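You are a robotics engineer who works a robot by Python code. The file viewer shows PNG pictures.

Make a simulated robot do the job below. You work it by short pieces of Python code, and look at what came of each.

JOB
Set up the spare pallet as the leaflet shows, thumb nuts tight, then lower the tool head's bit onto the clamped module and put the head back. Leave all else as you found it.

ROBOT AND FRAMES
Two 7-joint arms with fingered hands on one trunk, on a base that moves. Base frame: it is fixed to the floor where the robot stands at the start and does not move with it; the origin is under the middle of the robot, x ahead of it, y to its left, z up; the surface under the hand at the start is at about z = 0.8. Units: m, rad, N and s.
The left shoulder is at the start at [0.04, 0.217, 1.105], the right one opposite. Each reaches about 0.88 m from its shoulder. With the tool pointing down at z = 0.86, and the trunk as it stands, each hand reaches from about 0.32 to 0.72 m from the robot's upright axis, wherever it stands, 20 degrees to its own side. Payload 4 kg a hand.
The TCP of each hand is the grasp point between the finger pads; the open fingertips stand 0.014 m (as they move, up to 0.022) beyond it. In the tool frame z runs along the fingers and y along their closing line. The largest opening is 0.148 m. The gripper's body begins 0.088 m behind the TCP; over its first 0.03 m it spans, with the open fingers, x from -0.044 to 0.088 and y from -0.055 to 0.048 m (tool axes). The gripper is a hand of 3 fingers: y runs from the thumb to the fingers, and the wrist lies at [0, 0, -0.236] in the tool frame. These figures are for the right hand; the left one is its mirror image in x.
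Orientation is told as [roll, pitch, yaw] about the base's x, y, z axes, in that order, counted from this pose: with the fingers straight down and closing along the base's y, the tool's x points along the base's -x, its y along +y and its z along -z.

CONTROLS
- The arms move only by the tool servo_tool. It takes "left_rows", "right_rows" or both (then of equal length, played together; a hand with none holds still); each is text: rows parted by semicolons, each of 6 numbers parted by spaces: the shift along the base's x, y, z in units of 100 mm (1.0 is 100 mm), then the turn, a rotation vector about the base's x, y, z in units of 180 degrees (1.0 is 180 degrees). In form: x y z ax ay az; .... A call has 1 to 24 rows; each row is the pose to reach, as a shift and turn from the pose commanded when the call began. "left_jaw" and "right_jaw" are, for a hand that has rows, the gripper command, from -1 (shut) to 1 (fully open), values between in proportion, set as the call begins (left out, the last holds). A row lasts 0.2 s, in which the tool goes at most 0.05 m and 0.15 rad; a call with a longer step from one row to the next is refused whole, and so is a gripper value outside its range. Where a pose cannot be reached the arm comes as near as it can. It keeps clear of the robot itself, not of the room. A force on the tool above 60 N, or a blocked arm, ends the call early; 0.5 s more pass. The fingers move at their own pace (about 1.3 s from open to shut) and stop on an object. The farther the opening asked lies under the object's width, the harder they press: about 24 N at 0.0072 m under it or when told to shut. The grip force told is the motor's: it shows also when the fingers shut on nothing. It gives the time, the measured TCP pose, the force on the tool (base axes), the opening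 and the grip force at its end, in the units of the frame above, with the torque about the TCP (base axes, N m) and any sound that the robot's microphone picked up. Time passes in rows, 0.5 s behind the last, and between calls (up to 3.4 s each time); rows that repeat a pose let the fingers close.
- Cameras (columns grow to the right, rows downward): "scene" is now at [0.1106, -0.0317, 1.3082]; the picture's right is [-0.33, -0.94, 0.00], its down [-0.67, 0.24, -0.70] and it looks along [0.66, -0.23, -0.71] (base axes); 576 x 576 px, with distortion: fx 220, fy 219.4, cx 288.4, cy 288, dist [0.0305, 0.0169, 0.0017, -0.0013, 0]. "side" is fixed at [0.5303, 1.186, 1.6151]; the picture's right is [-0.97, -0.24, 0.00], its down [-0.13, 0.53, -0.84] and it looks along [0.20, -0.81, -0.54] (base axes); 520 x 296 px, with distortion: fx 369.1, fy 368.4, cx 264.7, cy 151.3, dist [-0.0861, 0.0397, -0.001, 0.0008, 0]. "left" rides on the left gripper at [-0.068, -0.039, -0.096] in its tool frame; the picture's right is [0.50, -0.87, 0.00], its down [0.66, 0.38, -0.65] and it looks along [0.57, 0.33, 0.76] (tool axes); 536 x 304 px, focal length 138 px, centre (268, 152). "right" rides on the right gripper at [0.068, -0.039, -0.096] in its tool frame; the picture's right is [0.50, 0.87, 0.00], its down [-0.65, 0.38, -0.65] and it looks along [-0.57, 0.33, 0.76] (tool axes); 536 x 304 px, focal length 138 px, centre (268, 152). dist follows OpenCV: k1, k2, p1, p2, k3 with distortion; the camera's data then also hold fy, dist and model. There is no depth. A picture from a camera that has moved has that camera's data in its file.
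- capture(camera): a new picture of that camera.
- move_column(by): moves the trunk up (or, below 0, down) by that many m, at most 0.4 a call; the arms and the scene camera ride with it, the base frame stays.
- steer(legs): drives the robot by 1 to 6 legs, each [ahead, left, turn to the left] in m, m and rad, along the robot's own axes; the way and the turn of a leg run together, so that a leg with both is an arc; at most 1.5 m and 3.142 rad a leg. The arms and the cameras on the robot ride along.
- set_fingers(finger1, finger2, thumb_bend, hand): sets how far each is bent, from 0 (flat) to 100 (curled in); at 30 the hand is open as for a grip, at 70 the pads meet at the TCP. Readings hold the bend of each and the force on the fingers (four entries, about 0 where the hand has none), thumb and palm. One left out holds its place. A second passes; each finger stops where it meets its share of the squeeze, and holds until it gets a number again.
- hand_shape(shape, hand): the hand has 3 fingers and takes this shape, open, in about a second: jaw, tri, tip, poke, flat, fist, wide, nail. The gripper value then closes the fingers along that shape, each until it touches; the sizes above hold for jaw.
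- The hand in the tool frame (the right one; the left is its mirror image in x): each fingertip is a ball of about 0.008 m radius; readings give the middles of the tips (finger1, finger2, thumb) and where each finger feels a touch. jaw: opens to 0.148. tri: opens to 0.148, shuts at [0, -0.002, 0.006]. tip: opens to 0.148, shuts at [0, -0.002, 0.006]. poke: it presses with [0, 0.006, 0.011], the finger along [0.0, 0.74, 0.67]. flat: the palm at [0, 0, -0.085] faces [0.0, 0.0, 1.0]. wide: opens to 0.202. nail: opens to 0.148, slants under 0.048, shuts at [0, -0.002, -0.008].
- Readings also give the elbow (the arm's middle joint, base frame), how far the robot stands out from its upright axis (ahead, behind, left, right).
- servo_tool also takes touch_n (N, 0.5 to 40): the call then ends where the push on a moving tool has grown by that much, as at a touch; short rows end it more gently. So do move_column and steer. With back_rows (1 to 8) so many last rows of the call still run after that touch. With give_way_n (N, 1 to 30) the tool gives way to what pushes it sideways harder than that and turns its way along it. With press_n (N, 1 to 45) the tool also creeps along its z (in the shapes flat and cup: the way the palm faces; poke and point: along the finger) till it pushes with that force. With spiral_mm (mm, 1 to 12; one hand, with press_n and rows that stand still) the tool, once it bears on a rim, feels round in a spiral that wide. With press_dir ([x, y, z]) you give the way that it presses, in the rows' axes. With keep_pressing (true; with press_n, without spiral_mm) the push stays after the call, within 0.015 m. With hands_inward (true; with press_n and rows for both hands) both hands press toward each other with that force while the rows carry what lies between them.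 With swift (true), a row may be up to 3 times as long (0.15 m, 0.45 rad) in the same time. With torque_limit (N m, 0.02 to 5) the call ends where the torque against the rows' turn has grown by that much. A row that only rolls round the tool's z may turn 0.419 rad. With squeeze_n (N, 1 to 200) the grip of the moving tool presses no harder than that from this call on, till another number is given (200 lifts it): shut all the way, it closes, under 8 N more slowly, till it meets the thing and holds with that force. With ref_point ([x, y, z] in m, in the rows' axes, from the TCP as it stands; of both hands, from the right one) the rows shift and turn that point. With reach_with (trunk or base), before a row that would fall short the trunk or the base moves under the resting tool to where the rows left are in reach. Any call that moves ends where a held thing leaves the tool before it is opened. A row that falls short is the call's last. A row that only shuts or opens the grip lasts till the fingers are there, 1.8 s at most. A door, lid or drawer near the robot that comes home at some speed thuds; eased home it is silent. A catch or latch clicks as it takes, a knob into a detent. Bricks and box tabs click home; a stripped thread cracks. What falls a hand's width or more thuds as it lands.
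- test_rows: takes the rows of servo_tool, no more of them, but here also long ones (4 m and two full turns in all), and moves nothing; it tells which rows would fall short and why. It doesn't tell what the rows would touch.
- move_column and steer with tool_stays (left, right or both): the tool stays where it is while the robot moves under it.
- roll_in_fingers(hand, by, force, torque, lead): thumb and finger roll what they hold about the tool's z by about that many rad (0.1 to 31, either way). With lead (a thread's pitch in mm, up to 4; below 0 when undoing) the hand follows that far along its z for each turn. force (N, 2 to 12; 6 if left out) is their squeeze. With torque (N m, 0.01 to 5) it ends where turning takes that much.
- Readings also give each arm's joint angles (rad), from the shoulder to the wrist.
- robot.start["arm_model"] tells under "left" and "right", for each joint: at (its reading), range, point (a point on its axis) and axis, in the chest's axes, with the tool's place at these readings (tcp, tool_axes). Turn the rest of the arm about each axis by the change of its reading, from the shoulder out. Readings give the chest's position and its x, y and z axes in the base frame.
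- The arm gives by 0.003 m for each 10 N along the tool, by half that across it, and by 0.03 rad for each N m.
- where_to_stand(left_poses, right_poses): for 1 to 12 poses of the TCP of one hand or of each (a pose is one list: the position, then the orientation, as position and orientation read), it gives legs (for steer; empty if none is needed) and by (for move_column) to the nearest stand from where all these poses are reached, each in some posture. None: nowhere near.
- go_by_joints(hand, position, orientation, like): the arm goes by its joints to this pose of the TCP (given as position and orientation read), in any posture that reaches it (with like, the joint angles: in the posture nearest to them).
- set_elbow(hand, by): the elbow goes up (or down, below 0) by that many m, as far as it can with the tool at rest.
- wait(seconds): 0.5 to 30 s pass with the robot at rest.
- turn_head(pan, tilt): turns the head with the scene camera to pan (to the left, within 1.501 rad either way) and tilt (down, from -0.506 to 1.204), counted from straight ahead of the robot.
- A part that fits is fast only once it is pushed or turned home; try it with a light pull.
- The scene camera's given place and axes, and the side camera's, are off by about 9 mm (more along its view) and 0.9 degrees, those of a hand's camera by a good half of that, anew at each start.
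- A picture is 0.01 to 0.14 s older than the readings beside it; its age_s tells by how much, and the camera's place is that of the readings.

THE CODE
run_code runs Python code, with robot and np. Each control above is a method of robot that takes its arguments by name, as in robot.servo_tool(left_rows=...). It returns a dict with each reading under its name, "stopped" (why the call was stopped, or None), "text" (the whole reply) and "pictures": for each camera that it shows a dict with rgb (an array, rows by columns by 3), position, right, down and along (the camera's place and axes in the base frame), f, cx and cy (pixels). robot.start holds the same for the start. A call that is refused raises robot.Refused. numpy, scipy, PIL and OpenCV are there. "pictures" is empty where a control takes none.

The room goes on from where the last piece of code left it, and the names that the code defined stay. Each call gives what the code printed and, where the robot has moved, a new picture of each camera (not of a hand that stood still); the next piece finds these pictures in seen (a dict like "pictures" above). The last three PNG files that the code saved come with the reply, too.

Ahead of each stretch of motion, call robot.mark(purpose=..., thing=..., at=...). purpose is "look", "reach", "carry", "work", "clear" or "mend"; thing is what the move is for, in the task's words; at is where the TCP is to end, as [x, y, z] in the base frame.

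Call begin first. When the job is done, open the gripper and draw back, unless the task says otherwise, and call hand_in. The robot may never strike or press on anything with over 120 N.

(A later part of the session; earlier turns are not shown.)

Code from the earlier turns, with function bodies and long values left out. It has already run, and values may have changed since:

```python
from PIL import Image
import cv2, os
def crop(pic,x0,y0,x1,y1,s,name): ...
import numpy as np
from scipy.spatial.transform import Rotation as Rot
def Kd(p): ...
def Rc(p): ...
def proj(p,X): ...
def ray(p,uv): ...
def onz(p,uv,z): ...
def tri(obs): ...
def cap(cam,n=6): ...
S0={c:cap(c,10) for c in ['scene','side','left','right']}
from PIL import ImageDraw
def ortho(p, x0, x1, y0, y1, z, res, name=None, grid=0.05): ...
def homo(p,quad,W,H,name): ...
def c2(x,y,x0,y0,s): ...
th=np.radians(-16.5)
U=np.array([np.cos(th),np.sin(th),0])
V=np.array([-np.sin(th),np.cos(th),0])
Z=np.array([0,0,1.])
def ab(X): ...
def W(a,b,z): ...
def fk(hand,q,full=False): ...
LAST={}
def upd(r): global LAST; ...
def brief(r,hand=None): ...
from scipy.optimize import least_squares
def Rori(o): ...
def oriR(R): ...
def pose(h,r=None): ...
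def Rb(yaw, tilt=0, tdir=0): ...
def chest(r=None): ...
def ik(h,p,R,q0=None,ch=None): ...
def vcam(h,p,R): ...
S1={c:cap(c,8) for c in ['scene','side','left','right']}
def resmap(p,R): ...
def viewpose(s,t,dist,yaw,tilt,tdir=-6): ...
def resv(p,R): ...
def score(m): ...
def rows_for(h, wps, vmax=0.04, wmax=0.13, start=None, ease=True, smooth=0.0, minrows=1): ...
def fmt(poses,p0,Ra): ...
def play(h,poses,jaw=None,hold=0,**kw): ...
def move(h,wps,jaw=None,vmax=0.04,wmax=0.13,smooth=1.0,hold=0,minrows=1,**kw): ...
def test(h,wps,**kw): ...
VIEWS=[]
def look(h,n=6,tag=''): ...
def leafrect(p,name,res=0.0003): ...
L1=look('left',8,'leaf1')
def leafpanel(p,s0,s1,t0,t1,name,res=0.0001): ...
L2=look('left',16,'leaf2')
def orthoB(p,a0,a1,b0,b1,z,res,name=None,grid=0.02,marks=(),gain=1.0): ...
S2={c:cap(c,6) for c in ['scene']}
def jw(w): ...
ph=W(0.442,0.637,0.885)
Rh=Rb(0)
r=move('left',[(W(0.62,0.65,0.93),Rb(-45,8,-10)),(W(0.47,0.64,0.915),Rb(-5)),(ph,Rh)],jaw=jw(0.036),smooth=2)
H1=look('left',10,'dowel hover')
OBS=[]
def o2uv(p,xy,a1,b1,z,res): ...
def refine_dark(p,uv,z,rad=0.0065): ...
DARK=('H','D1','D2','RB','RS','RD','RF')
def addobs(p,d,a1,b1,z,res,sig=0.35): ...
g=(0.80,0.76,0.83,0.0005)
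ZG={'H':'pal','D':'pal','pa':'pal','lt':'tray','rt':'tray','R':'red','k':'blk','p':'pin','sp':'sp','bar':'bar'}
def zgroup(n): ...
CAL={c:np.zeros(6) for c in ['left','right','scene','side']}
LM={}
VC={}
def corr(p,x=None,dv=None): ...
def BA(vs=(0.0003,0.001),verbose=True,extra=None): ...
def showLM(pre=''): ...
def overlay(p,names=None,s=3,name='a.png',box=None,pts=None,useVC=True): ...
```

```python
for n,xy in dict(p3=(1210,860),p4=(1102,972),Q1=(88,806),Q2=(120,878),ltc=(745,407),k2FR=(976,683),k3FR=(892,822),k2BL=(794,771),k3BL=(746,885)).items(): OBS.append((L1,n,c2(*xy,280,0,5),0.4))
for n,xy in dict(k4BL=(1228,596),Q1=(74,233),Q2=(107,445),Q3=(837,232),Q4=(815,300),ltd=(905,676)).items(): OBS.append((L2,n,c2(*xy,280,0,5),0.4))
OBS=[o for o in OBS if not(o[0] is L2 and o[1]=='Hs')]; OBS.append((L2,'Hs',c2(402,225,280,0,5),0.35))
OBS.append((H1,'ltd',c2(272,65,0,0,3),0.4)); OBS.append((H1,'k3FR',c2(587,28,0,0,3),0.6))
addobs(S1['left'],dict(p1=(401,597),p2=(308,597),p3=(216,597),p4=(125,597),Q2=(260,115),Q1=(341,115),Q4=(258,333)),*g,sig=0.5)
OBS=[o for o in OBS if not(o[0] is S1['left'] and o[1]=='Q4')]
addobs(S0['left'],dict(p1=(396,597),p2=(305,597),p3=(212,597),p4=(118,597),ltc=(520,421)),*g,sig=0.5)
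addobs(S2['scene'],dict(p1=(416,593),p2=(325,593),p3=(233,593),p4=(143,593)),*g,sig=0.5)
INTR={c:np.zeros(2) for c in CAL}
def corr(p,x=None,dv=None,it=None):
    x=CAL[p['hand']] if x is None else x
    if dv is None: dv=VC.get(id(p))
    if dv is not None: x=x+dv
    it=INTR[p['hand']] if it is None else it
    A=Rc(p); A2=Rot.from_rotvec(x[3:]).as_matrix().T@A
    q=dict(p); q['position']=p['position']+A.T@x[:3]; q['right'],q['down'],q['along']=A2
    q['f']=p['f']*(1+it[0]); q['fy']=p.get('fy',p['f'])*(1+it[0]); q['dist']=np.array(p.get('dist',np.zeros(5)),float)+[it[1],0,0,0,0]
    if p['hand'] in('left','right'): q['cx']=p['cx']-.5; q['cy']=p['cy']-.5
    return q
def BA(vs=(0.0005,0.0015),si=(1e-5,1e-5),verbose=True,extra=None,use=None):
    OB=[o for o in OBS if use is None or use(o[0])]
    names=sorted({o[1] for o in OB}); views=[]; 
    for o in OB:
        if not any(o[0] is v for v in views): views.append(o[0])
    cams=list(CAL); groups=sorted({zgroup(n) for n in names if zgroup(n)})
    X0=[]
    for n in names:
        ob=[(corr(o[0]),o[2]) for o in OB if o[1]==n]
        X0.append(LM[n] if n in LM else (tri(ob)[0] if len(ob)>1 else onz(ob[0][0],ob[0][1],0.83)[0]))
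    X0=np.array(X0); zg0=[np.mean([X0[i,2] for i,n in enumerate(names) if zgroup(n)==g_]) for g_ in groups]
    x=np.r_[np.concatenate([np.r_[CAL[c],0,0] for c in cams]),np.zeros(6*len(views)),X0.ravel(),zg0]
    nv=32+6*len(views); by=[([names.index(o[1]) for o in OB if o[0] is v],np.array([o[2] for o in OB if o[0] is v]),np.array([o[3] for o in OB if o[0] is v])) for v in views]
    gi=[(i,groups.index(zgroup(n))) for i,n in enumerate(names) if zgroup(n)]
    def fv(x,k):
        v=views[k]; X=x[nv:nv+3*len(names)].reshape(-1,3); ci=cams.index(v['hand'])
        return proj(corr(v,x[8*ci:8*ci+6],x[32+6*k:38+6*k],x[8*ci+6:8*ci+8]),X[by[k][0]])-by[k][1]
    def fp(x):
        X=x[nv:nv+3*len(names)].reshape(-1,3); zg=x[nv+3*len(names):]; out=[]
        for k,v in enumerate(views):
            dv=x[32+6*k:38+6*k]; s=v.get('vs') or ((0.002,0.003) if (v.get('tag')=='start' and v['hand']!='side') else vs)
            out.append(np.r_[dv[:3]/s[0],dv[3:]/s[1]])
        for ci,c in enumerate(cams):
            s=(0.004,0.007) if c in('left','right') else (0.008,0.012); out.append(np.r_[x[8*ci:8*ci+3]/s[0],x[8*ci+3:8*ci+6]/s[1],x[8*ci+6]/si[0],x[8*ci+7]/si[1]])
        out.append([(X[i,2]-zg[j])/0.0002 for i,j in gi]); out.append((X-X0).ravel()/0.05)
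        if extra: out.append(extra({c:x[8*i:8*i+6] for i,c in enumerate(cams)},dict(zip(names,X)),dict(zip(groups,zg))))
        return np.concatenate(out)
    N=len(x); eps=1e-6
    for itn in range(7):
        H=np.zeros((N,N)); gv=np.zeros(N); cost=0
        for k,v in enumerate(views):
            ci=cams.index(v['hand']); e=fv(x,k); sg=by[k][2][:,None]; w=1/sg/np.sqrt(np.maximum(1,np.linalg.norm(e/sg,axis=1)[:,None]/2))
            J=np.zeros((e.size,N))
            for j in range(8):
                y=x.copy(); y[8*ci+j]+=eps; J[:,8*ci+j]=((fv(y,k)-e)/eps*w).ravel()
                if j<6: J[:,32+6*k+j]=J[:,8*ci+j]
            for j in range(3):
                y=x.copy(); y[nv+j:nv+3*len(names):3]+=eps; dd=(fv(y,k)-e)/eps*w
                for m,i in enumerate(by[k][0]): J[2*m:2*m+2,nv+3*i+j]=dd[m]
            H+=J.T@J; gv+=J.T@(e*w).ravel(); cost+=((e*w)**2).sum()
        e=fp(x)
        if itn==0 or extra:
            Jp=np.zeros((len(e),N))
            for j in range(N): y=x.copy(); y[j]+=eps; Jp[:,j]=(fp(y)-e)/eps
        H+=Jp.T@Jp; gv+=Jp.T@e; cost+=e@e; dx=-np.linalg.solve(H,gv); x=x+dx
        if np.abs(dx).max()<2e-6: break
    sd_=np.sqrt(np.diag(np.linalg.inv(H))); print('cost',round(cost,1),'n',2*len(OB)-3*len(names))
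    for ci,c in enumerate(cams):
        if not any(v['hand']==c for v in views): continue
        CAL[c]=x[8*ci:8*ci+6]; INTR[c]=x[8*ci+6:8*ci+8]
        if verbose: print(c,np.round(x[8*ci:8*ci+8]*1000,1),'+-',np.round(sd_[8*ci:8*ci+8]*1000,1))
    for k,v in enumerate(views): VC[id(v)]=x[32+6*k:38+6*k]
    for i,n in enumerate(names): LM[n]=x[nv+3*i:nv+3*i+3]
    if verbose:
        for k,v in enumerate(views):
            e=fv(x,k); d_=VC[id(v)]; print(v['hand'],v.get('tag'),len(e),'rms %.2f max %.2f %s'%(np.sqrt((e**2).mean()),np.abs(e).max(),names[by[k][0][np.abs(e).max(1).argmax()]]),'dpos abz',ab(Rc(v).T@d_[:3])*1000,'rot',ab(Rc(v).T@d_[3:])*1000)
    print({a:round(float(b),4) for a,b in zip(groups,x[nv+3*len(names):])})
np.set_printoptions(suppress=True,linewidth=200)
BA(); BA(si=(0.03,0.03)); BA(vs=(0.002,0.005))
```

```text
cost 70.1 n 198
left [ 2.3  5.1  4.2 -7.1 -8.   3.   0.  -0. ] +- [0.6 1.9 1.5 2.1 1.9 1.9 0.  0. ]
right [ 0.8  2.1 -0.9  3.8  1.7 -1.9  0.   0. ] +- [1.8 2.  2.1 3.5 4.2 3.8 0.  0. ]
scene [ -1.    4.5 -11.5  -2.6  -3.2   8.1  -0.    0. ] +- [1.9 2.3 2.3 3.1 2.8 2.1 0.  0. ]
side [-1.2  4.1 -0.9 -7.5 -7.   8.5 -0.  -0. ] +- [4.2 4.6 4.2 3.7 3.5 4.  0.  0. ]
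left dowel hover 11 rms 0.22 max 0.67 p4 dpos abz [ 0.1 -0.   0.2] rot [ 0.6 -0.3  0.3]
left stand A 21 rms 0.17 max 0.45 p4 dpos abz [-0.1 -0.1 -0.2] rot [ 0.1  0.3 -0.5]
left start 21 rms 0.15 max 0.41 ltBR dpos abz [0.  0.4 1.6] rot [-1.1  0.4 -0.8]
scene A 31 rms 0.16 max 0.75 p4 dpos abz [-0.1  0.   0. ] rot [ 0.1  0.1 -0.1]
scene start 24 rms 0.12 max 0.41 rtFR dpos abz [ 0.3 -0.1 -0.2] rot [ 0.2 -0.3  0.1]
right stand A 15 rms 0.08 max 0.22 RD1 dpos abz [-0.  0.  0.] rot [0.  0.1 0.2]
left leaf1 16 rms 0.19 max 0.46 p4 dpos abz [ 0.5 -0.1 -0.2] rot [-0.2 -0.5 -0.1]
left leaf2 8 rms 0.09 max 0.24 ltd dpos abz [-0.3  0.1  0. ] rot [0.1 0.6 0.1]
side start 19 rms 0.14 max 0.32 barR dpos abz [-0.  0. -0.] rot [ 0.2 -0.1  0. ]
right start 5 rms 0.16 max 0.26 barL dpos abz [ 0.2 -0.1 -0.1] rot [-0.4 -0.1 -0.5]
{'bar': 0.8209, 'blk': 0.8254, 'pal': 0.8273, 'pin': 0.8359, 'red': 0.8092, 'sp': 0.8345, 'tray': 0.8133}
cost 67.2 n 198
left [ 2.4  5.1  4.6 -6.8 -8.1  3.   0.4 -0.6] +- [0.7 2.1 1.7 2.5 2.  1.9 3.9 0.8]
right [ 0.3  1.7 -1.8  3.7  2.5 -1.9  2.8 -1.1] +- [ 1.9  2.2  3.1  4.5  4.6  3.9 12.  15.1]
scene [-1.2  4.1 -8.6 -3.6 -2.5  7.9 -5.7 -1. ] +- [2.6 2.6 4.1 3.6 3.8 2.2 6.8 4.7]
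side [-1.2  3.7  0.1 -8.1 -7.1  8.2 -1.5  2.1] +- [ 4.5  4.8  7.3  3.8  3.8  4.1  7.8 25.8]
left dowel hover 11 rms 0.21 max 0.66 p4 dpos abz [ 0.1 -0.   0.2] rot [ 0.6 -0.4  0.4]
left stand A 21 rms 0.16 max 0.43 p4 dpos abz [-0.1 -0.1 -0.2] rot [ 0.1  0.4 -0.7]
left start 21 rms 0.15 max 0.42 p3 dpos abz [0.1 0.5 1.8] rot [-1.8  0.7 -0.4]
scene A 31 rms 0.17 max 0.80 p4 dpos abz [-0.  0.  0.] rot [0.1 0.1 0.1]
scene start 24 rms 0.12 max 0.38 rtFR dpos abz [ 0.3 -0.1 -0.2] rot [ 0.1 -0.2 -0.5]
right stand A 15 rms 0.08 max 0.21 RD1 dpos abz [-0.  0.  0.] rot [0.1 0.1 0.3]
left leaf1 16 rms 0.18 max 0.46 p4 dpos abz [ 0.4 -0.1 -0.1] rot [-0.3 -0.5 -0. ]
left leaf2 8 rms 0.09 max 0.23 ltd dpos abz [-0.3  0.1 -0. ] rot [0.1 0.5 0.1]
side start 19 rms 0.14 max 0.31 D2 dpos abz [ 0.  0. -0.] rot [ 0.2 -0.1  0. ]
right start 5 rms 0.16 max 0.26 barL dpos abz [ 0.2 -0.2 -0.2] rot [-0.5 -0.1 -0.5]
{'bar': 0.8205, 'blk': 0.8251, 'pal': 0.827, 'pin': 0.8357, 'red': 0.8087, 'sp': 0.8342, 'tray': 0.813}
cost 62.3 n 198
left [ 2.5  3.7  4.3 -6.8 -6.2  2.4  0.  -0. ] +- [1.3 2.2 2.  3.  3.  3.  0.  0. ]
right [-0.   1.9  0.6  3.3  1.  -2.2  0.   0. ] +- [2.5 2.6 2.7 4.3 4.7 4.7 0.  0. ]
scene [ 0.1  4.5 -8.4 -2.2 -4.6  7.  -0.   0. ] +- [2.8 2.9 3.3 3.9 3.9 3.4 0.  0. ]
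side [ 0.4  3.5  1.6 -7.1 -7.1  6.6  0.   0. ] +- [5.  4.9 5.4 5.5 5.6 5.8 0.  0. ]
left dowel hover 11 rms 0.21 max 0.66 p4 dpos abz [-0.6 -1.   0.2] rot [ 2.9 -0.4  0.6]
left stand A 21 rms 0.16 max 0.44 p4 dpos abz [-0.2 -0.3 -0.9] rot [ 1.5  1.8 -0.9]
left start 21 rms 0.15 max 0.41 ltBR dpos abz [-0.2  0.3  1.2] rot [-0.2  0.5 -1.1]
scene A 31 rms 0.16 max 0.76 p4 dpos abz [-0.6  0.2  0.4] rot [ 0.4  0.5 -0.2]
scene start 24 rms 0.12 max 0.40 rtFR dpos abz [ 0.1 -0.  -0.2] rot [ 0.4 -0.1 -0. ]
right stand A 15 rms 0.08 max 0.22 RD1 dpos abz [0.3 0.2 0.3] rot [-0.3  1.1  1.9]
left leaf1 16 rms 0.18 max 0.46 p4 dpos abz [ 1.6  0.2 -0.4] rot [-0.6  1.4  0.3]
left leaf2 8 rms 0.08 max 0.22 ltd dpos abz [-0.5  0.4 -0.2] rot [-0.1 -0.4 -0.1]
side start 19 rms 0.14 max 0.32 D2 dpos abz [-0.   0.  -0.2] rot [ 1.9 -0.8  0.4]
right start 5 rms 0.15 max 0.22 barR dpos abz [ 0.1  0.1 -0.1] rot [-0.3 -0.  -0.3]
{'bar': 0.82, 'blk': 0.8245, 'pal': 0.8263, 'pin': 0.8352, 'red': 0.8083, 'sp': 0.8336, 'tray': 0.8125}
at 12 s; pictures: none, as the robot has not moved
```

```python
BA(verbose=False); showLM()
CAMT={h:(np.mean([v['tcp'][1].T@(v['position']-v['tcp'][0]) for v in VIEWS if v['hand']==h],0),Rot.from_matrix([Rc(v)@v['tcp'][1] for v in VIEWS if v['hand']==h]).mean().as_matrix()) for h in ['left','right']}
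print(CAMT)
def circ(c,r,n=40): t=np.linspace(0,2*np.pi,n); return np.array(c)+r*(np.cos(t)[:,None]*U+np.sin(t)[:,None]*V)
def draw(p,curves,box=None,s=6,name='a.png',balls=(),gain=1.0):
    x0,y0,x1,y1=box or (0,0,p['rgb'].shape[1],p['rgb'].shape[0])
    im=cv2.resize(p['rgb'][y0:y1,x0:x1],None,fx=s,fy=s,interpolation=cv2.INTER_CUBIC)
    if gain!=1: im=np.uint8(255*(im/255.)**(1/gain))
    I=Image.fromarray(im); d=ImageDraw.Draw(I); q=corr(p); curves=list(curves)
    for c,r in balls:
        v=c-q['position']; v/=np.linalg.norm(v); e1=np.cross(v,[0.3,0.5,0.8]); e1/=np.linalg.norm(e1); e2=np.cross(v,e1); t=np.linspace(0,2*np.pi,40); curves.append(c+r*(np.cos(t)[:,None]*e1+np.sin(t)[:,None]*e2))
    for c in curves:
        u=(proj(q,c)-[x0,y0]+.5)*s-.5
        if len(u)==1: u=u[0]; d.line([(u[0]-4,u[1]),(u[0]+4,u[1])],fill=(255,0,0)); d.line([(u[0],u[1]-4),(u[0],u[1]+4)],fill=(255,0,0))
        else: d.line([tuple(a) for a in u],fill=(255,255,0))
    if name: I.save(name)
    return np.array(I)
def tcpcam(p):
    t,M=CAMT[p['hand']]; R=Rc(p).T@M; return p['position']-R@t,R
t,R=tcpcam(H1); tips=t+np.array(LAST['left_fingertips'])@R.T
draw(H1,[[t]],(200,95,330,185),10,'a.png',balls=[(c,0.008) for c in tips])
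orthoB(corr(H1),0.42,0.47,0.625,0.675,0.8133,0.00005,'b.png',grid=0.005,gain=1.5);
```

```text
cost 68.8 n 198
{'bar': 0.8205, 'blk': 0.8251, 'pal': 0.8269, 'pin': 0.8356, 'red': 0.8088, 'sp': 0.8341, 'tray': 0.813}
D1 [0.4685, 0.3516, 0.8269]; D2 [0.5775, 0.2384, 0.827]; HBL [0.5734, 0.4548, 0.8269]; HBR [0.5729, 0.4109, 0.8269]; HFL [0.4814, 0.4554, 0.8269]; HFR [0.4809, 0.4115, 0.8269]; Hs [0.683, 0.6266, 0.8027]; RBL [0.763, 0.2396, 0.8088]; RBR [0.766, 0.1662, 0.8088]; RD1 [0.6604, 0.2539, 0.8088]; RD2 [0.7766, 0.1481, 0.8088]; RFL [0.6647, 0.2349, 0.8088]; RFR [0.669, 0.1613, 0.8088]; RSL [0.7176, 0.2592, 0.8088]; RSR [0.7239, 0.1433, 0.8088]; barL [0.4932, 0.116, 0.8205]; barR [0.492, -0.0004, 0.8205]; k1BL [0.5651, 0.572, 0.8251]; k1FR [0.5423, 0.5484, 0.8251]; k4BL [0.5662, 0.7096, 0.8251]; k4FR [0.5431, 0.6868, 0.825]; ltBL [0.5817, 0.7258, 0.813]; ltBR [0.5796, 0.5299, 0.8131]; ltFL [0.4154, 0.7275, 0.813]; ltFR [0.414, 0.5307, 0.8129]; p1 [0.495, 0.5596, 0.8357]; p2 [0.4954, 0.6062, 0.8356]; p3 [0.4963, 0.653, 0.8354]; p4 [0.4965, 0.6991, 0.8357]; palBL [0.6181, 0.4783, 0.8269]; palFR [0.4214, 0.1873, 0.8269]; rtBL [0.5162, 0.1356, 0.813]; rtBR [0.5148, -0.021, 0.813]; rtFL [0.41, 0.1363, 0.813]; rtFR [0.4089, -0.0201, 0.813]; sp1 [0.4477, 0.1078, 0.8341]; sp2 [0.4477, 0.0654, 0.8342]; tag [0.4405, 0.0081, 0.8261]; Q1 [0.7431, 0.6091, 0.8099]; Q2 [0.7434, 0.6533, 0.8094]; Q3 [0.6321, 0.6396, 0.8297]; Q4 [0.6318, 0.6483, 0.8299]; k2BL [0.5657, 0.6177, 0.8251]; k2FR [0.5423, 0.5959, 0.8251]; k3BL [0.5656, 0.6647, 0.8251]; k3FR [0.543, 0.642, 0.8251]; ltc [0.5866, 0.5229, 0.8129]; ltd [0.5884, 0.7322, 0.8129]
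{'left': (array([-0.06841337, -0.03873086, -0.09556657]), array([[ 0.50049872, -0.86573721, -0.00033134],
       [ 0.65498003,  0.3789063 , -0.65378221],
       [ 0.56612913,  0.32700014,  0.7566827 ]])), 'right': (array([ 0.06824776, -0.03974417, -0.09522106]), array([[ 0.49894052,  0.86663525,  0.00130193],
       [-0.65465347,  0.3778816 , -0.65470171],
       [-0.56787956,  0.3258049 ,  0.75588622]]))}
at 12 s; pictures: a.png, b.png
```

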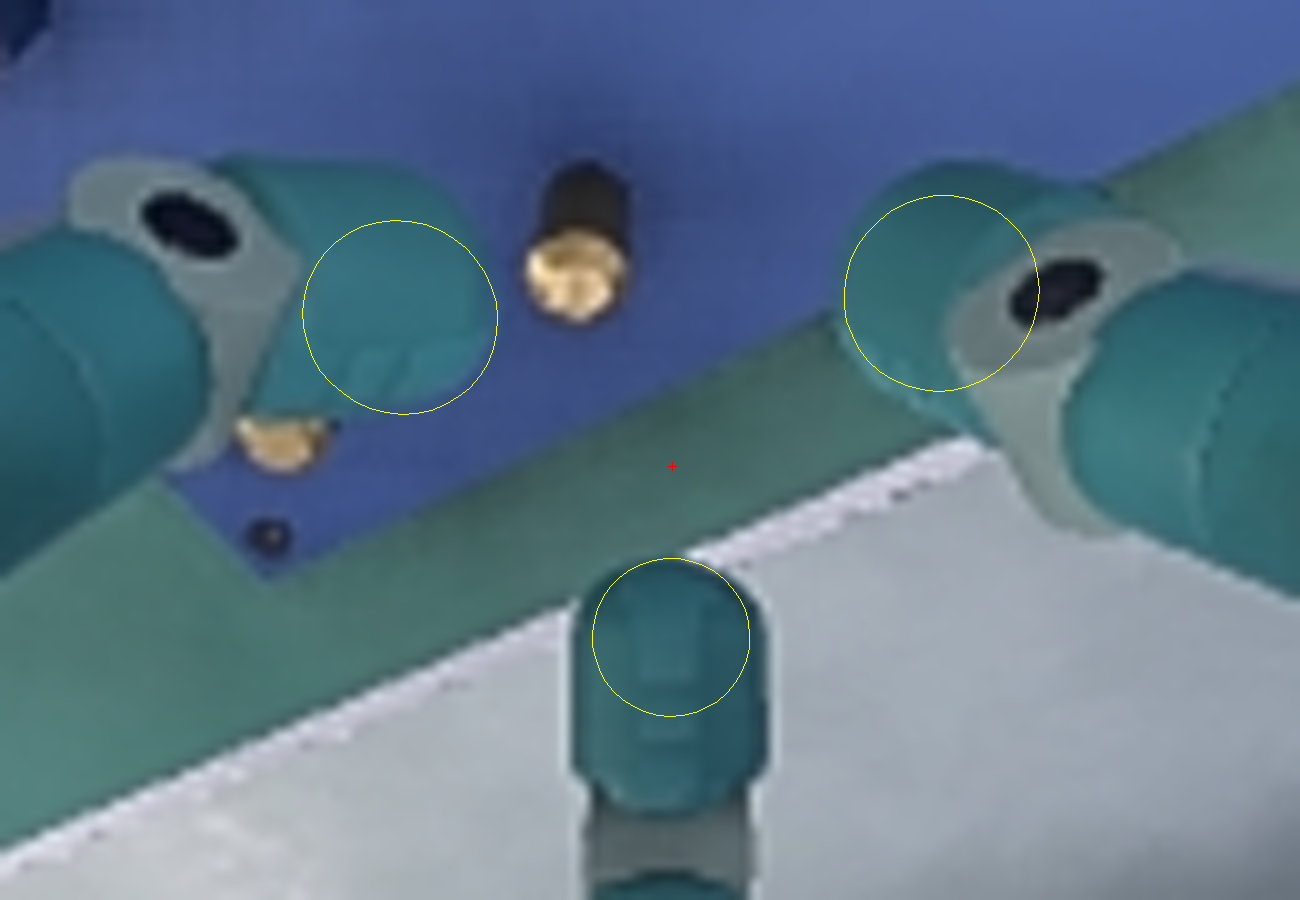

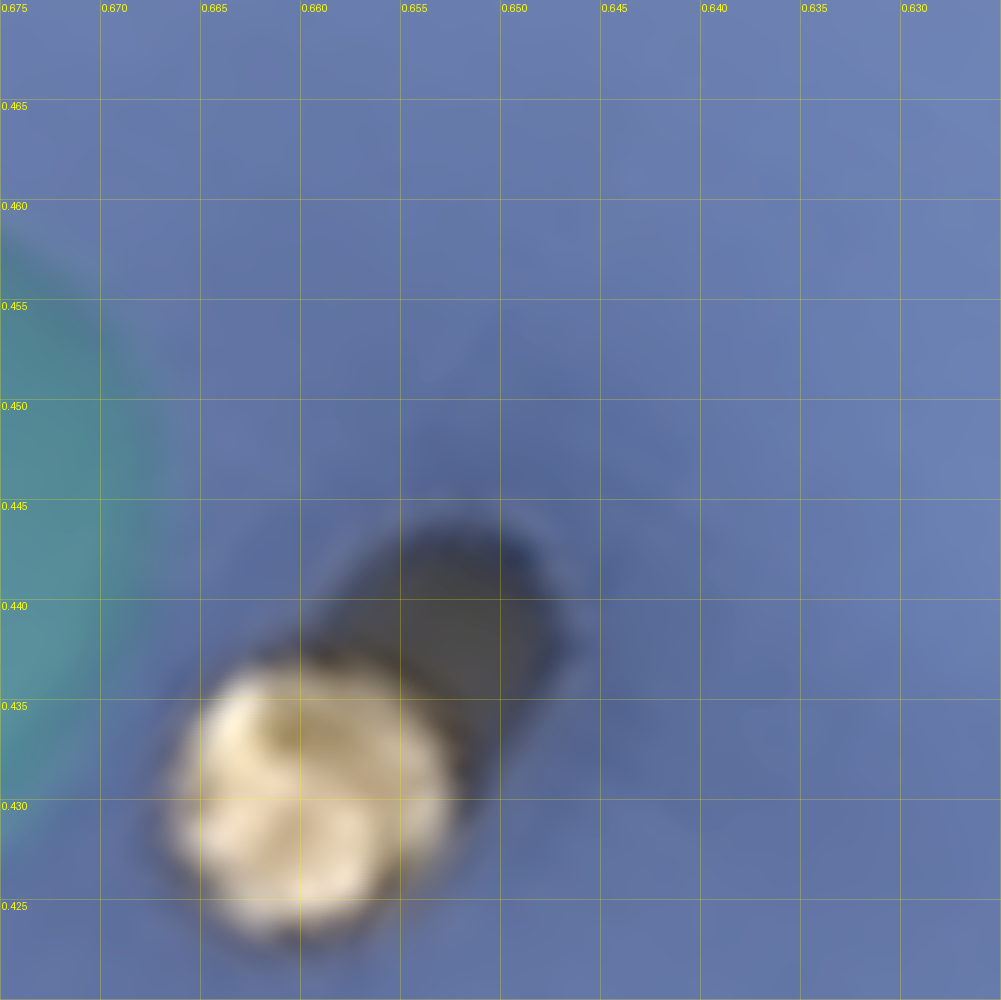

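```python
CS={'left':[],'right':[]}
for v in VIEWS: CS[v['hand']].append((v['tcp'][1].T@(v['position']-v['tcp'][0]),Rc(v)@v['tcp'][1]))
PREC={}
def rawpose(h,r=None):
    r=r or LAST; return np.array(r[h+'_position'],float),Rori(r[h+'_orientation'])
def upd(r):
    global LAST
    LAST={k:v for k,v in r.items() if k!='pictures'}; PREC.clear()
    for h in ['left','right']:
        p=r.get('pictures',{}).get(h)
        if p is not None:
            t,R=rawpose(h); CS[h].append((R.T@(p['position']-t),Rc(p)@R))
            CAMT[h]=(np.mean([c[0] for c in CS[h]],0),Rot.from_matrix([c[1] for c in CS[h]]).mean().as_matrix())
            PREC[h]=dict(p,hand=h)
    return r
def pose(h,r=None):
    if r is not None: return rawpose(h,r)
    if h not in PREC: PREC[h]=dict(robot.capture(camera=h)['pictures'][h],hand=h)
    return tcpcam(PREC[h])
def st(h,r=None):
    r=r or LAST; p,R=pose(h); o=np.degrees(oriR(Rot.from_euler('z',-th).as_matrix()@R))
    print(h,'abz',ab(p),'rpy',o.round(2),'F',ab(r[h+'_force']).round(1),'M',ab(r[h+'_moment']).round(2),'w',r[h+'_gripper_width'],'g',r[h+'_grip_force'],'ff',r[h+'_finger forces'],'q7',r[h+'_joint angles'][6],'t',r['clock'],'|',r['stopped'],[ (k,r[k]) for k in r if 'sound' in k or 'touch' in k])
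def mk(purpose,thing,p): robot.mark(purpose=purpose,thing=thing,at=np.round(p,3).tolist())
pg=W(0.438,0.6533,0.8305)
mk('reach','locating dowel 1',pg)
r=move('left',[(pg+0.03*Z,Rb(0)),(pg,Rb(0))],vmax=0.02,smooth=0.7); st('left')
G=look('left',6,'dowel pre'); t,R=tcpcam(G)
draw(G,[circ(W(0.438,0.6533,0.813),0.006),circ(W(0.438,0.6533,0.831),0.006),[t]],(200,95,330,185),10,'a.png');
```

```text
left abz [0.4372 0.6522 0.8306] rpy [ 0.17 -0.27 -0.1 ] F [ 0.2 -0.  -0.4] M [0.01 0.   0.03] w 0.0362 g 0.0 ff [0.1, 0.0, 0.1, 0.0, 0.0, 0.0] q7 -1.03 t 13.7 | None []
at 14 s; pictures: scene, left, side, a.png
```

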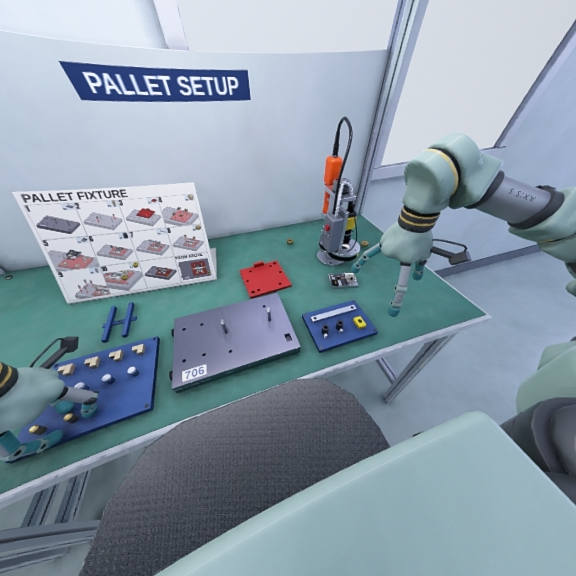

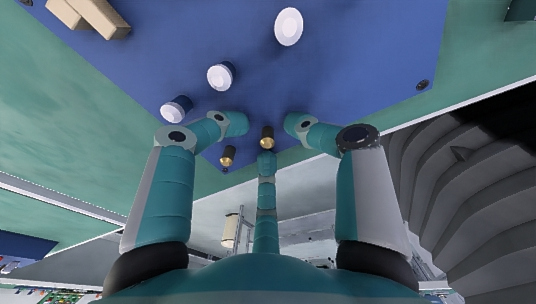

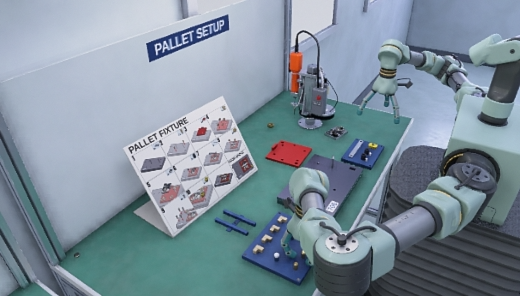

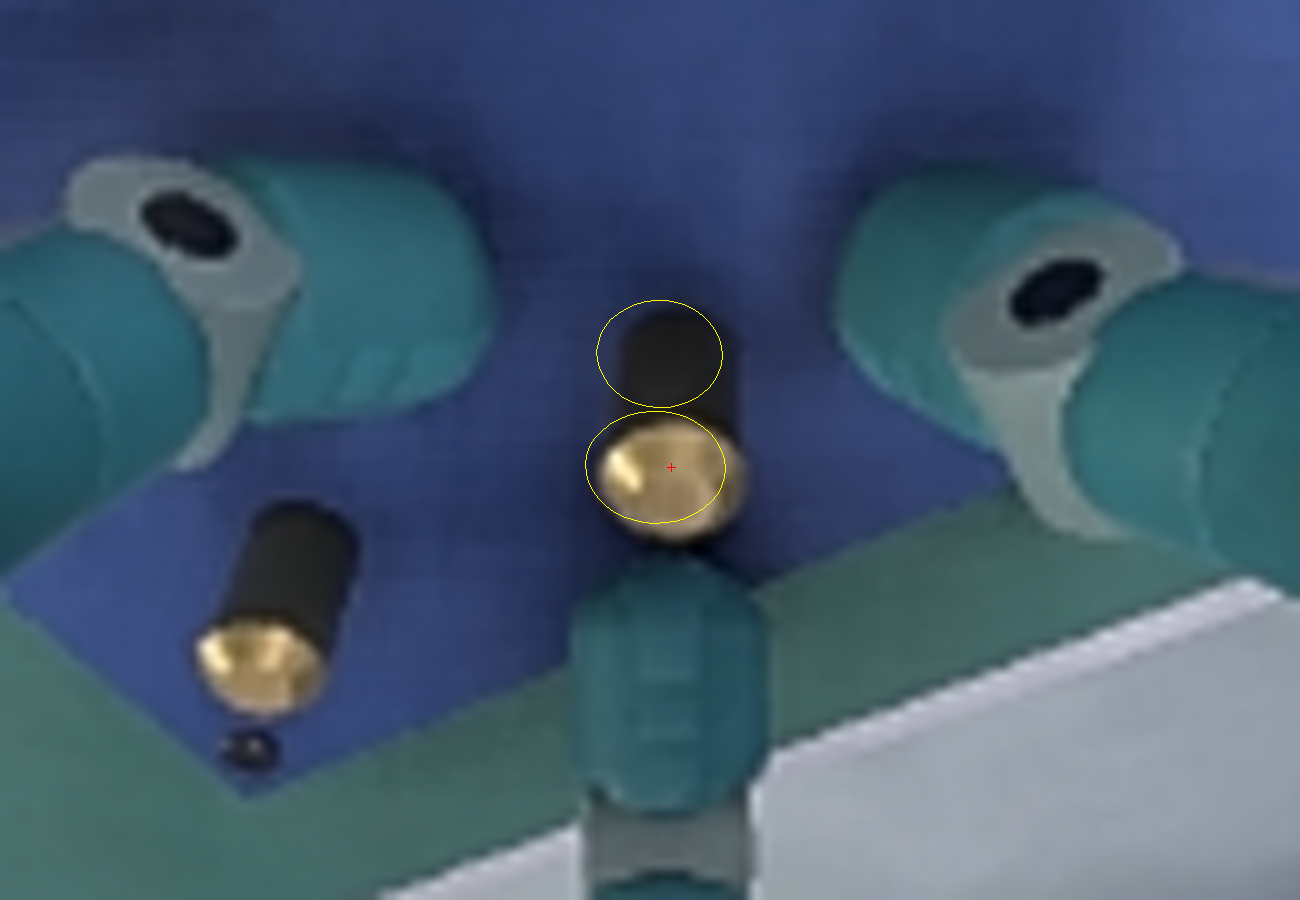

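```python
print('raw',ab(rawpose('left')[0]),'cam',ab(tcpcam(G)[0]),'ret',ab(tcpcam(PREC['left'])[0]))
for i in range(3):
    rr=robot.capture(camera='left'); print(rr['pictures']['left']['position'],rr['pictures']['left']['age_s'],list(rr.keys()))
overlay(G,s=3,name='a.png')
overlay(G,s=6,name='b.png',box=(140,0,450,180))
```

```text
raw [0.4368 0.653  0.8307] cam [0.4372 0.6522 0.8306] ret [0.4372 0.6522 0.8306]
[0.6584 0.4444 0.9264] 0.04 ['stopped', 'text', 'taken', 'pictures']
[0.6584 0.4444 0.9264] 0.04 ['stopped', 'text', 'taken', 'pictures']
[0.6584 0.4444 0.9264] 0.04 ['stopped', 'text', 'taken', 'pictures']
at 14 s; pictures: a.png, b.png
```

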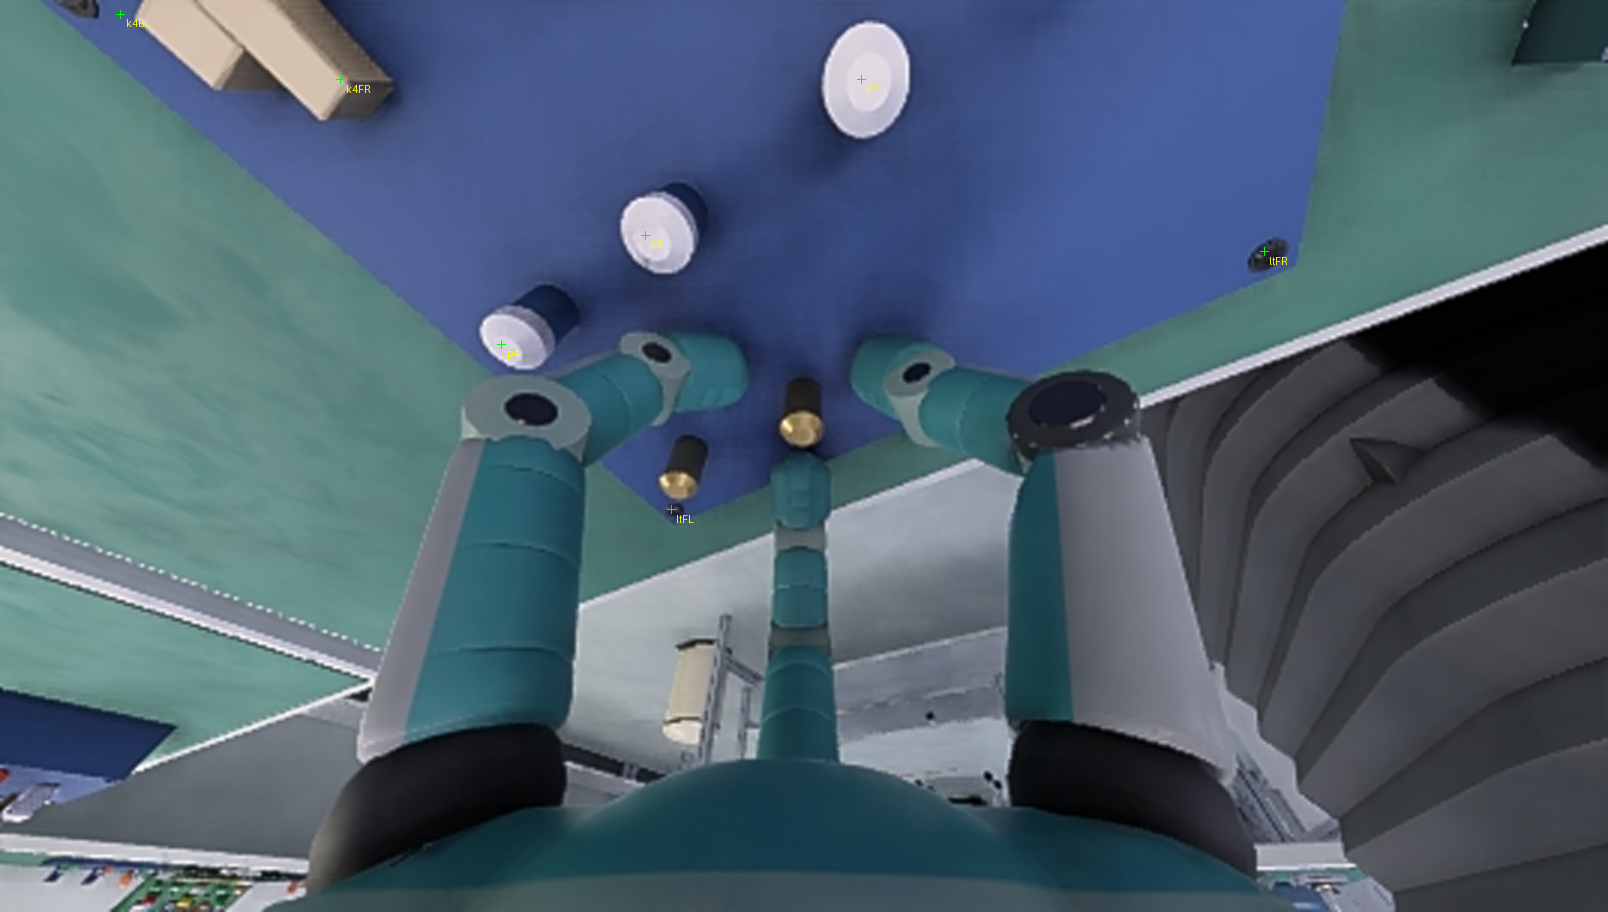

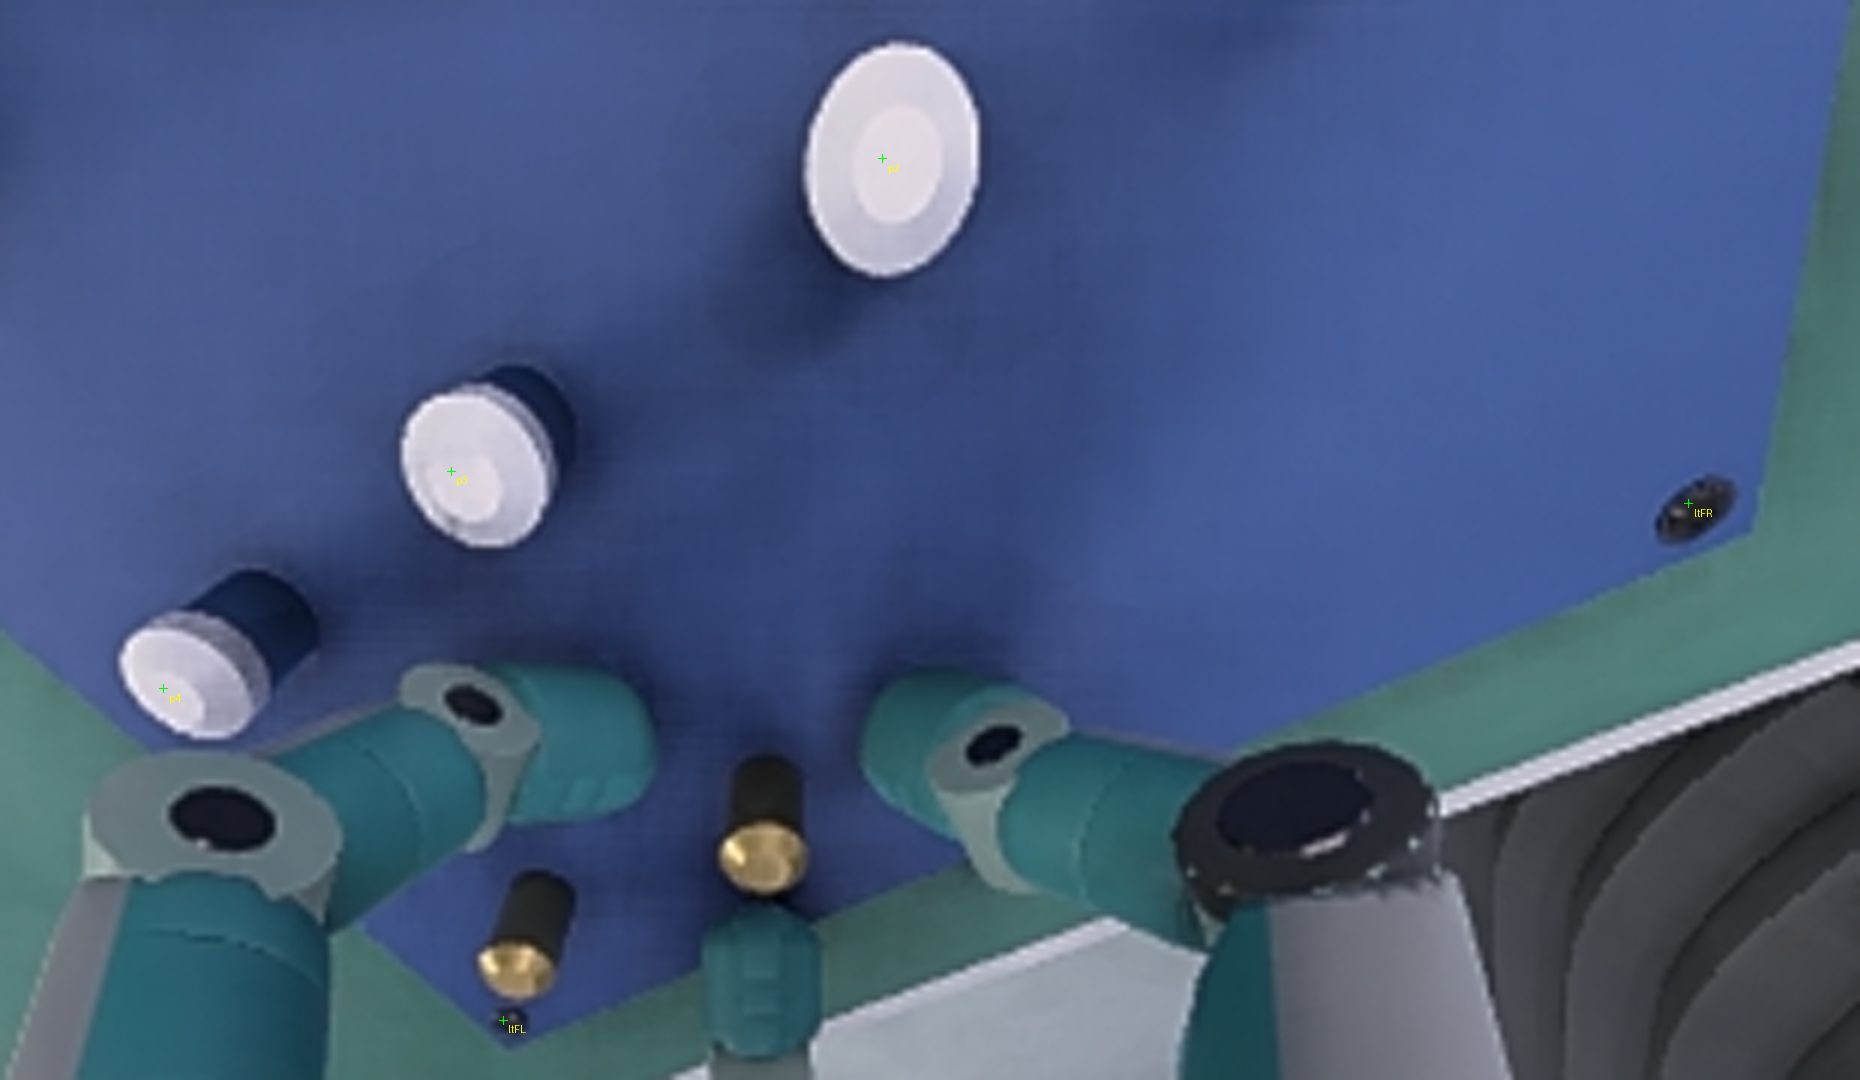

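```python
sA=0.654;cA=np.sqrt(1-sA*sA); c30=np.cos(np.pi/6)
CAMT={'left':(np.array([-0.0681,-0.0393,-0.0956]),np.array([[.5,-c30,0],[cA*c30,cA*.5,-sA],[sA*c30,sA*.5,cA]])),
      'right':(np.array([0.0681,-0.0393,-0.0956]),np.array([[.5,c30,0],[-cA*c30,cA*.5,-sA],[-sA*c30,sA*.5,cA]]))}
def blend(ps,ws):
    ws=np.array(ws,float)/sum(ws); return sum(w*p[0] for w,p in zip(ws,ps)),Rot.from_matrix([p[1] for p in ps]).mean(ws).as_matrix()
def setview(v,P):
    v['tcp']=P; c=vcam(v['hand'],*P); v['position']=c['position']; v['right']=c['right']; v['down']=c['down']; v['along']=c['along']
G['tcp']=rawpose('left')
for v in VIEWS:
    ps=[v['tcp'],tcpcam(v)]; ws=[1,1]
    if v is G: ps.append((pg,Rb(0))); ws.append(1)
    setview(v,blend(ps,ws))
EST={'left':G['tcp']}; LOG=[]
def meas(h,r=None):
    p=(r or {}).get('pictures',{}).get(h) or robot.capture(camera=h)['pictures'][h]
    return blend([rawpose(h),tcpcam(dict(p,hand=h))],[1,1])
EST['right']=meas('right')
def upd(r,cmd=None):
    # cmd: {hand: pose commanded}; hands left out held still
    global LAST
    LAST={k:v for k,v in r.items() if k!='pictures'}
    for h in ['left','right']:
        m=meas(h,r); c=(cmd or {}).get(h,EST[h]) if cmd is not None else None
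        if c is None: EST[h]=m; continue
        e=np.linalg.norm(m[0]-c[0]); er=Rot.from_matrix(m[1]@c[1].T).magnitude()
        if cmd and h in cmd: LOG.append((h,ab(m[0]-c[0])*1000,ab(Rot.from_matrix(m[1]@c[1].T).as_rotvec())*1000))
        EST[h]=m if (e>0.002 or er>0.012) else blend([m,c],[1,1.5])
    return r
def pose(h,r=None): return rawpose(h,r) if r is not None else EST[h]
def look(h,n=6,tag=''):
    p=cap(h,n); p['hand']=h; p['tag']=tag; setview(p,EST[h]); VIEWS.append(p); return p
def play(h,poses,jaw=None,hold=0,**kw):
    poses=list(poses)+[poses[-1]]*hold; p0,Ra=pose(h); i=0
    while i<len(poses):
        ch=poses[i:i+24]; args={h+'_rows':fmt(ch,p0,Ra)}
        if jaw is not None and i==0: args[h+'_jaw']=float(jaw)
        r=robot.servo_tool(**args,**kw)
        free=not r['stopped'] and not any(k in kw for k in ['press_n','give_way_n','ref_point'])
        if r['stopped'] or i+24>=len(poses): upd(r,{h:ch[-1] if free else None}) if free else upd(r,None)
        if r['stopped']: break
        p0,Ra=ch[-1]; i+=24
    return r
def grip(h,w,rows=1,**kw): return play(h,[pose(h)]*rows,jaw=jw(w),**kw)
def extra_text(r):
    skip=('clock','left_','right_','trunk travel','robot x','stands out','chest','head pan','left joints','right joints')
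    t=[l for l in r['text'].split('\n') if not l.startswith(skip)]
    if t: print('  >>',' | '.join(t))
def st(h,r=None):
    q=LAST; p,R=pose(h); o=np.degrees(oriR(Rot.from_euler('z',-th).as_matrix()@R))
    print(h,'abz',ab(p),'rpy',o.round(2),'F',ab(q[h+'_force']).round(1),'M',ab(q[h+'_moment']).round(2),'w',q[h+'_gripper_width'],'g',q[h+'_grip_force'],'ff',q[h+'_finger forces'],'q7',q[h+'_joint angles'][6],'t',q['clock'],'|',q['stopped'])
    if r is not None: extra_text(r)
for n,xy in dict(p2=(897,164),p3=(465,484),p4=(171,699),ltFR=(1694,510),ltFL=(511,1021)).items(): OBS.append((G,n,c2(*xy,140,0,6),0.35))
OBS.append((G,'k4FR',c2(353,82,0,0,3),0.5))
BA(vs=(0.0005,0.002)); showLM('D'); showLM('p')
mk('reach','locating dowel 1',pose('left')[0])
r=grip('left',0); st('left',r); print(LAST['left_fingertips'])
G2=look('left',6,'dowel gripped'); crop(G2,200,95,330,185,10,'a.png');
```

```text
cost 80.6 n 210
left [ 2.7  3.9  4.4 -7.9 -7.2  3.2  0.  -0. ] +- [0.6 1.9 1.5 2.1 2.  1.9 0.  0. ]
right [-0.4  1.2 -0.7  3.7  1.  -2.7  0.  -0. ] +- [1.7 2.  2.1 3.6 4.2 3.9 0.  0. ]
scene [  0.2   5.  -10.6  -2.4  -3.6   7.3  -0.    0. ] +- [1.8 2.3 2.3 3.2 2.9 2.3 0.  0. ]
side [ 0.6  4.2  0.4 -7.7 -7.7  7.8  0.   0. ] +- [4.2 4.6 4.1 3.9 3.7 4.2 0.  0. ]
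left dowel hover 11 rms 0.21 max 0.49 k3FR dpos abz [-0.2  0.   0.1] rot [0.9 0.3 1. ]
left stand A 21 rms 0.17 max 0.58 p4 dpos abz [-0.1 -0.1 -0.2] rot [ 0.3  0.3 -1.5]
left start 21 rms 0.15 max 0.42 ltBR dpos abz [-0.   0.3  1.4] rot [-0.3  0.1 -0.2]
scene A 31 rms 0.20 max 1.10 p4 dpos abz [-0.1  0.   0. ] rot [ 0.1  0.1 -0.1]
scene start 24 rms 0.12 max 0.39 rtFR dpos abz [ 0.2 -0.2 -0.1] rot [ 0.3 -0.2  0. ]
right stand A 15 rms 0.08 max 0.22 RD1 dpos abz [0. 0. 0.] rot [-0.1  0.2  0.4]
left leaf1 16 rms 0.23 max 0.59 p3 dpos abz [ 0.2  0.  -0.1] rot [-0.1  0.4  0.2]
left leaf2 8 rms 0.09 max 0.24 ltd dpos abz [-0.2  0.   0.1] rot [0.2 0.5 0.2]
side start 19 rms 0.14 max 0.33 D2 dpos abz [-0.  0. -0.] rot [ 0.3 -0.1  0.1]
right start 5 rms 0.15 max 0.24 barL dpos abz [ 0.1 -0.1 -0.1] rot [-0.3  0.  -0.4]
left dowel pre 6 rms 0.30 max 0.63 k4FR dpos abz [ 0.2 -0.1  0. ] rot [ 0.3 -0.6 -0.4]
{'bar': 0.82, 'blk': 0.8246, 'pal': 0.8265, 'pin': 0.8352, 'red': 0.8084, 'sp': 0.8337, 'tray': 0.8125}
D1 [0.4682, 0.3505, 0.8265]; D2 [0.5774, 0.2375, 0.8265]
p1 [0.4945, 0.5584, 0.8353]; p2 [0.4951, 0.6048, 0.8352]; p3 [0.4955, 0.6519, 0.835]; p4 [0.4958, 0.6982, 0.8354]; palBL [0.6176, 0.4771, 0.8265]; palFR [0.4213, 0.1863, 0.8265]
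left abz [0.4373 0.6529 0.8306] rpy [ 0.1  -0.27 -0.08] F [0.2 0.7 0.2] M [ 0.01  0.   -0.04] w 0.0067 g 17.2 ff [14.9, 16.5, 0.1, 0.0, 17.4, 0.0] q7 -1.028 t 15.6 | None
[[-0.0086, 0.0059, 0.0051], [0.0089, 0.0058, 0.0059], [0.0002, -0.0104, 0.0054]]
at 16 s; pictures: scene, left, side, a.png
```

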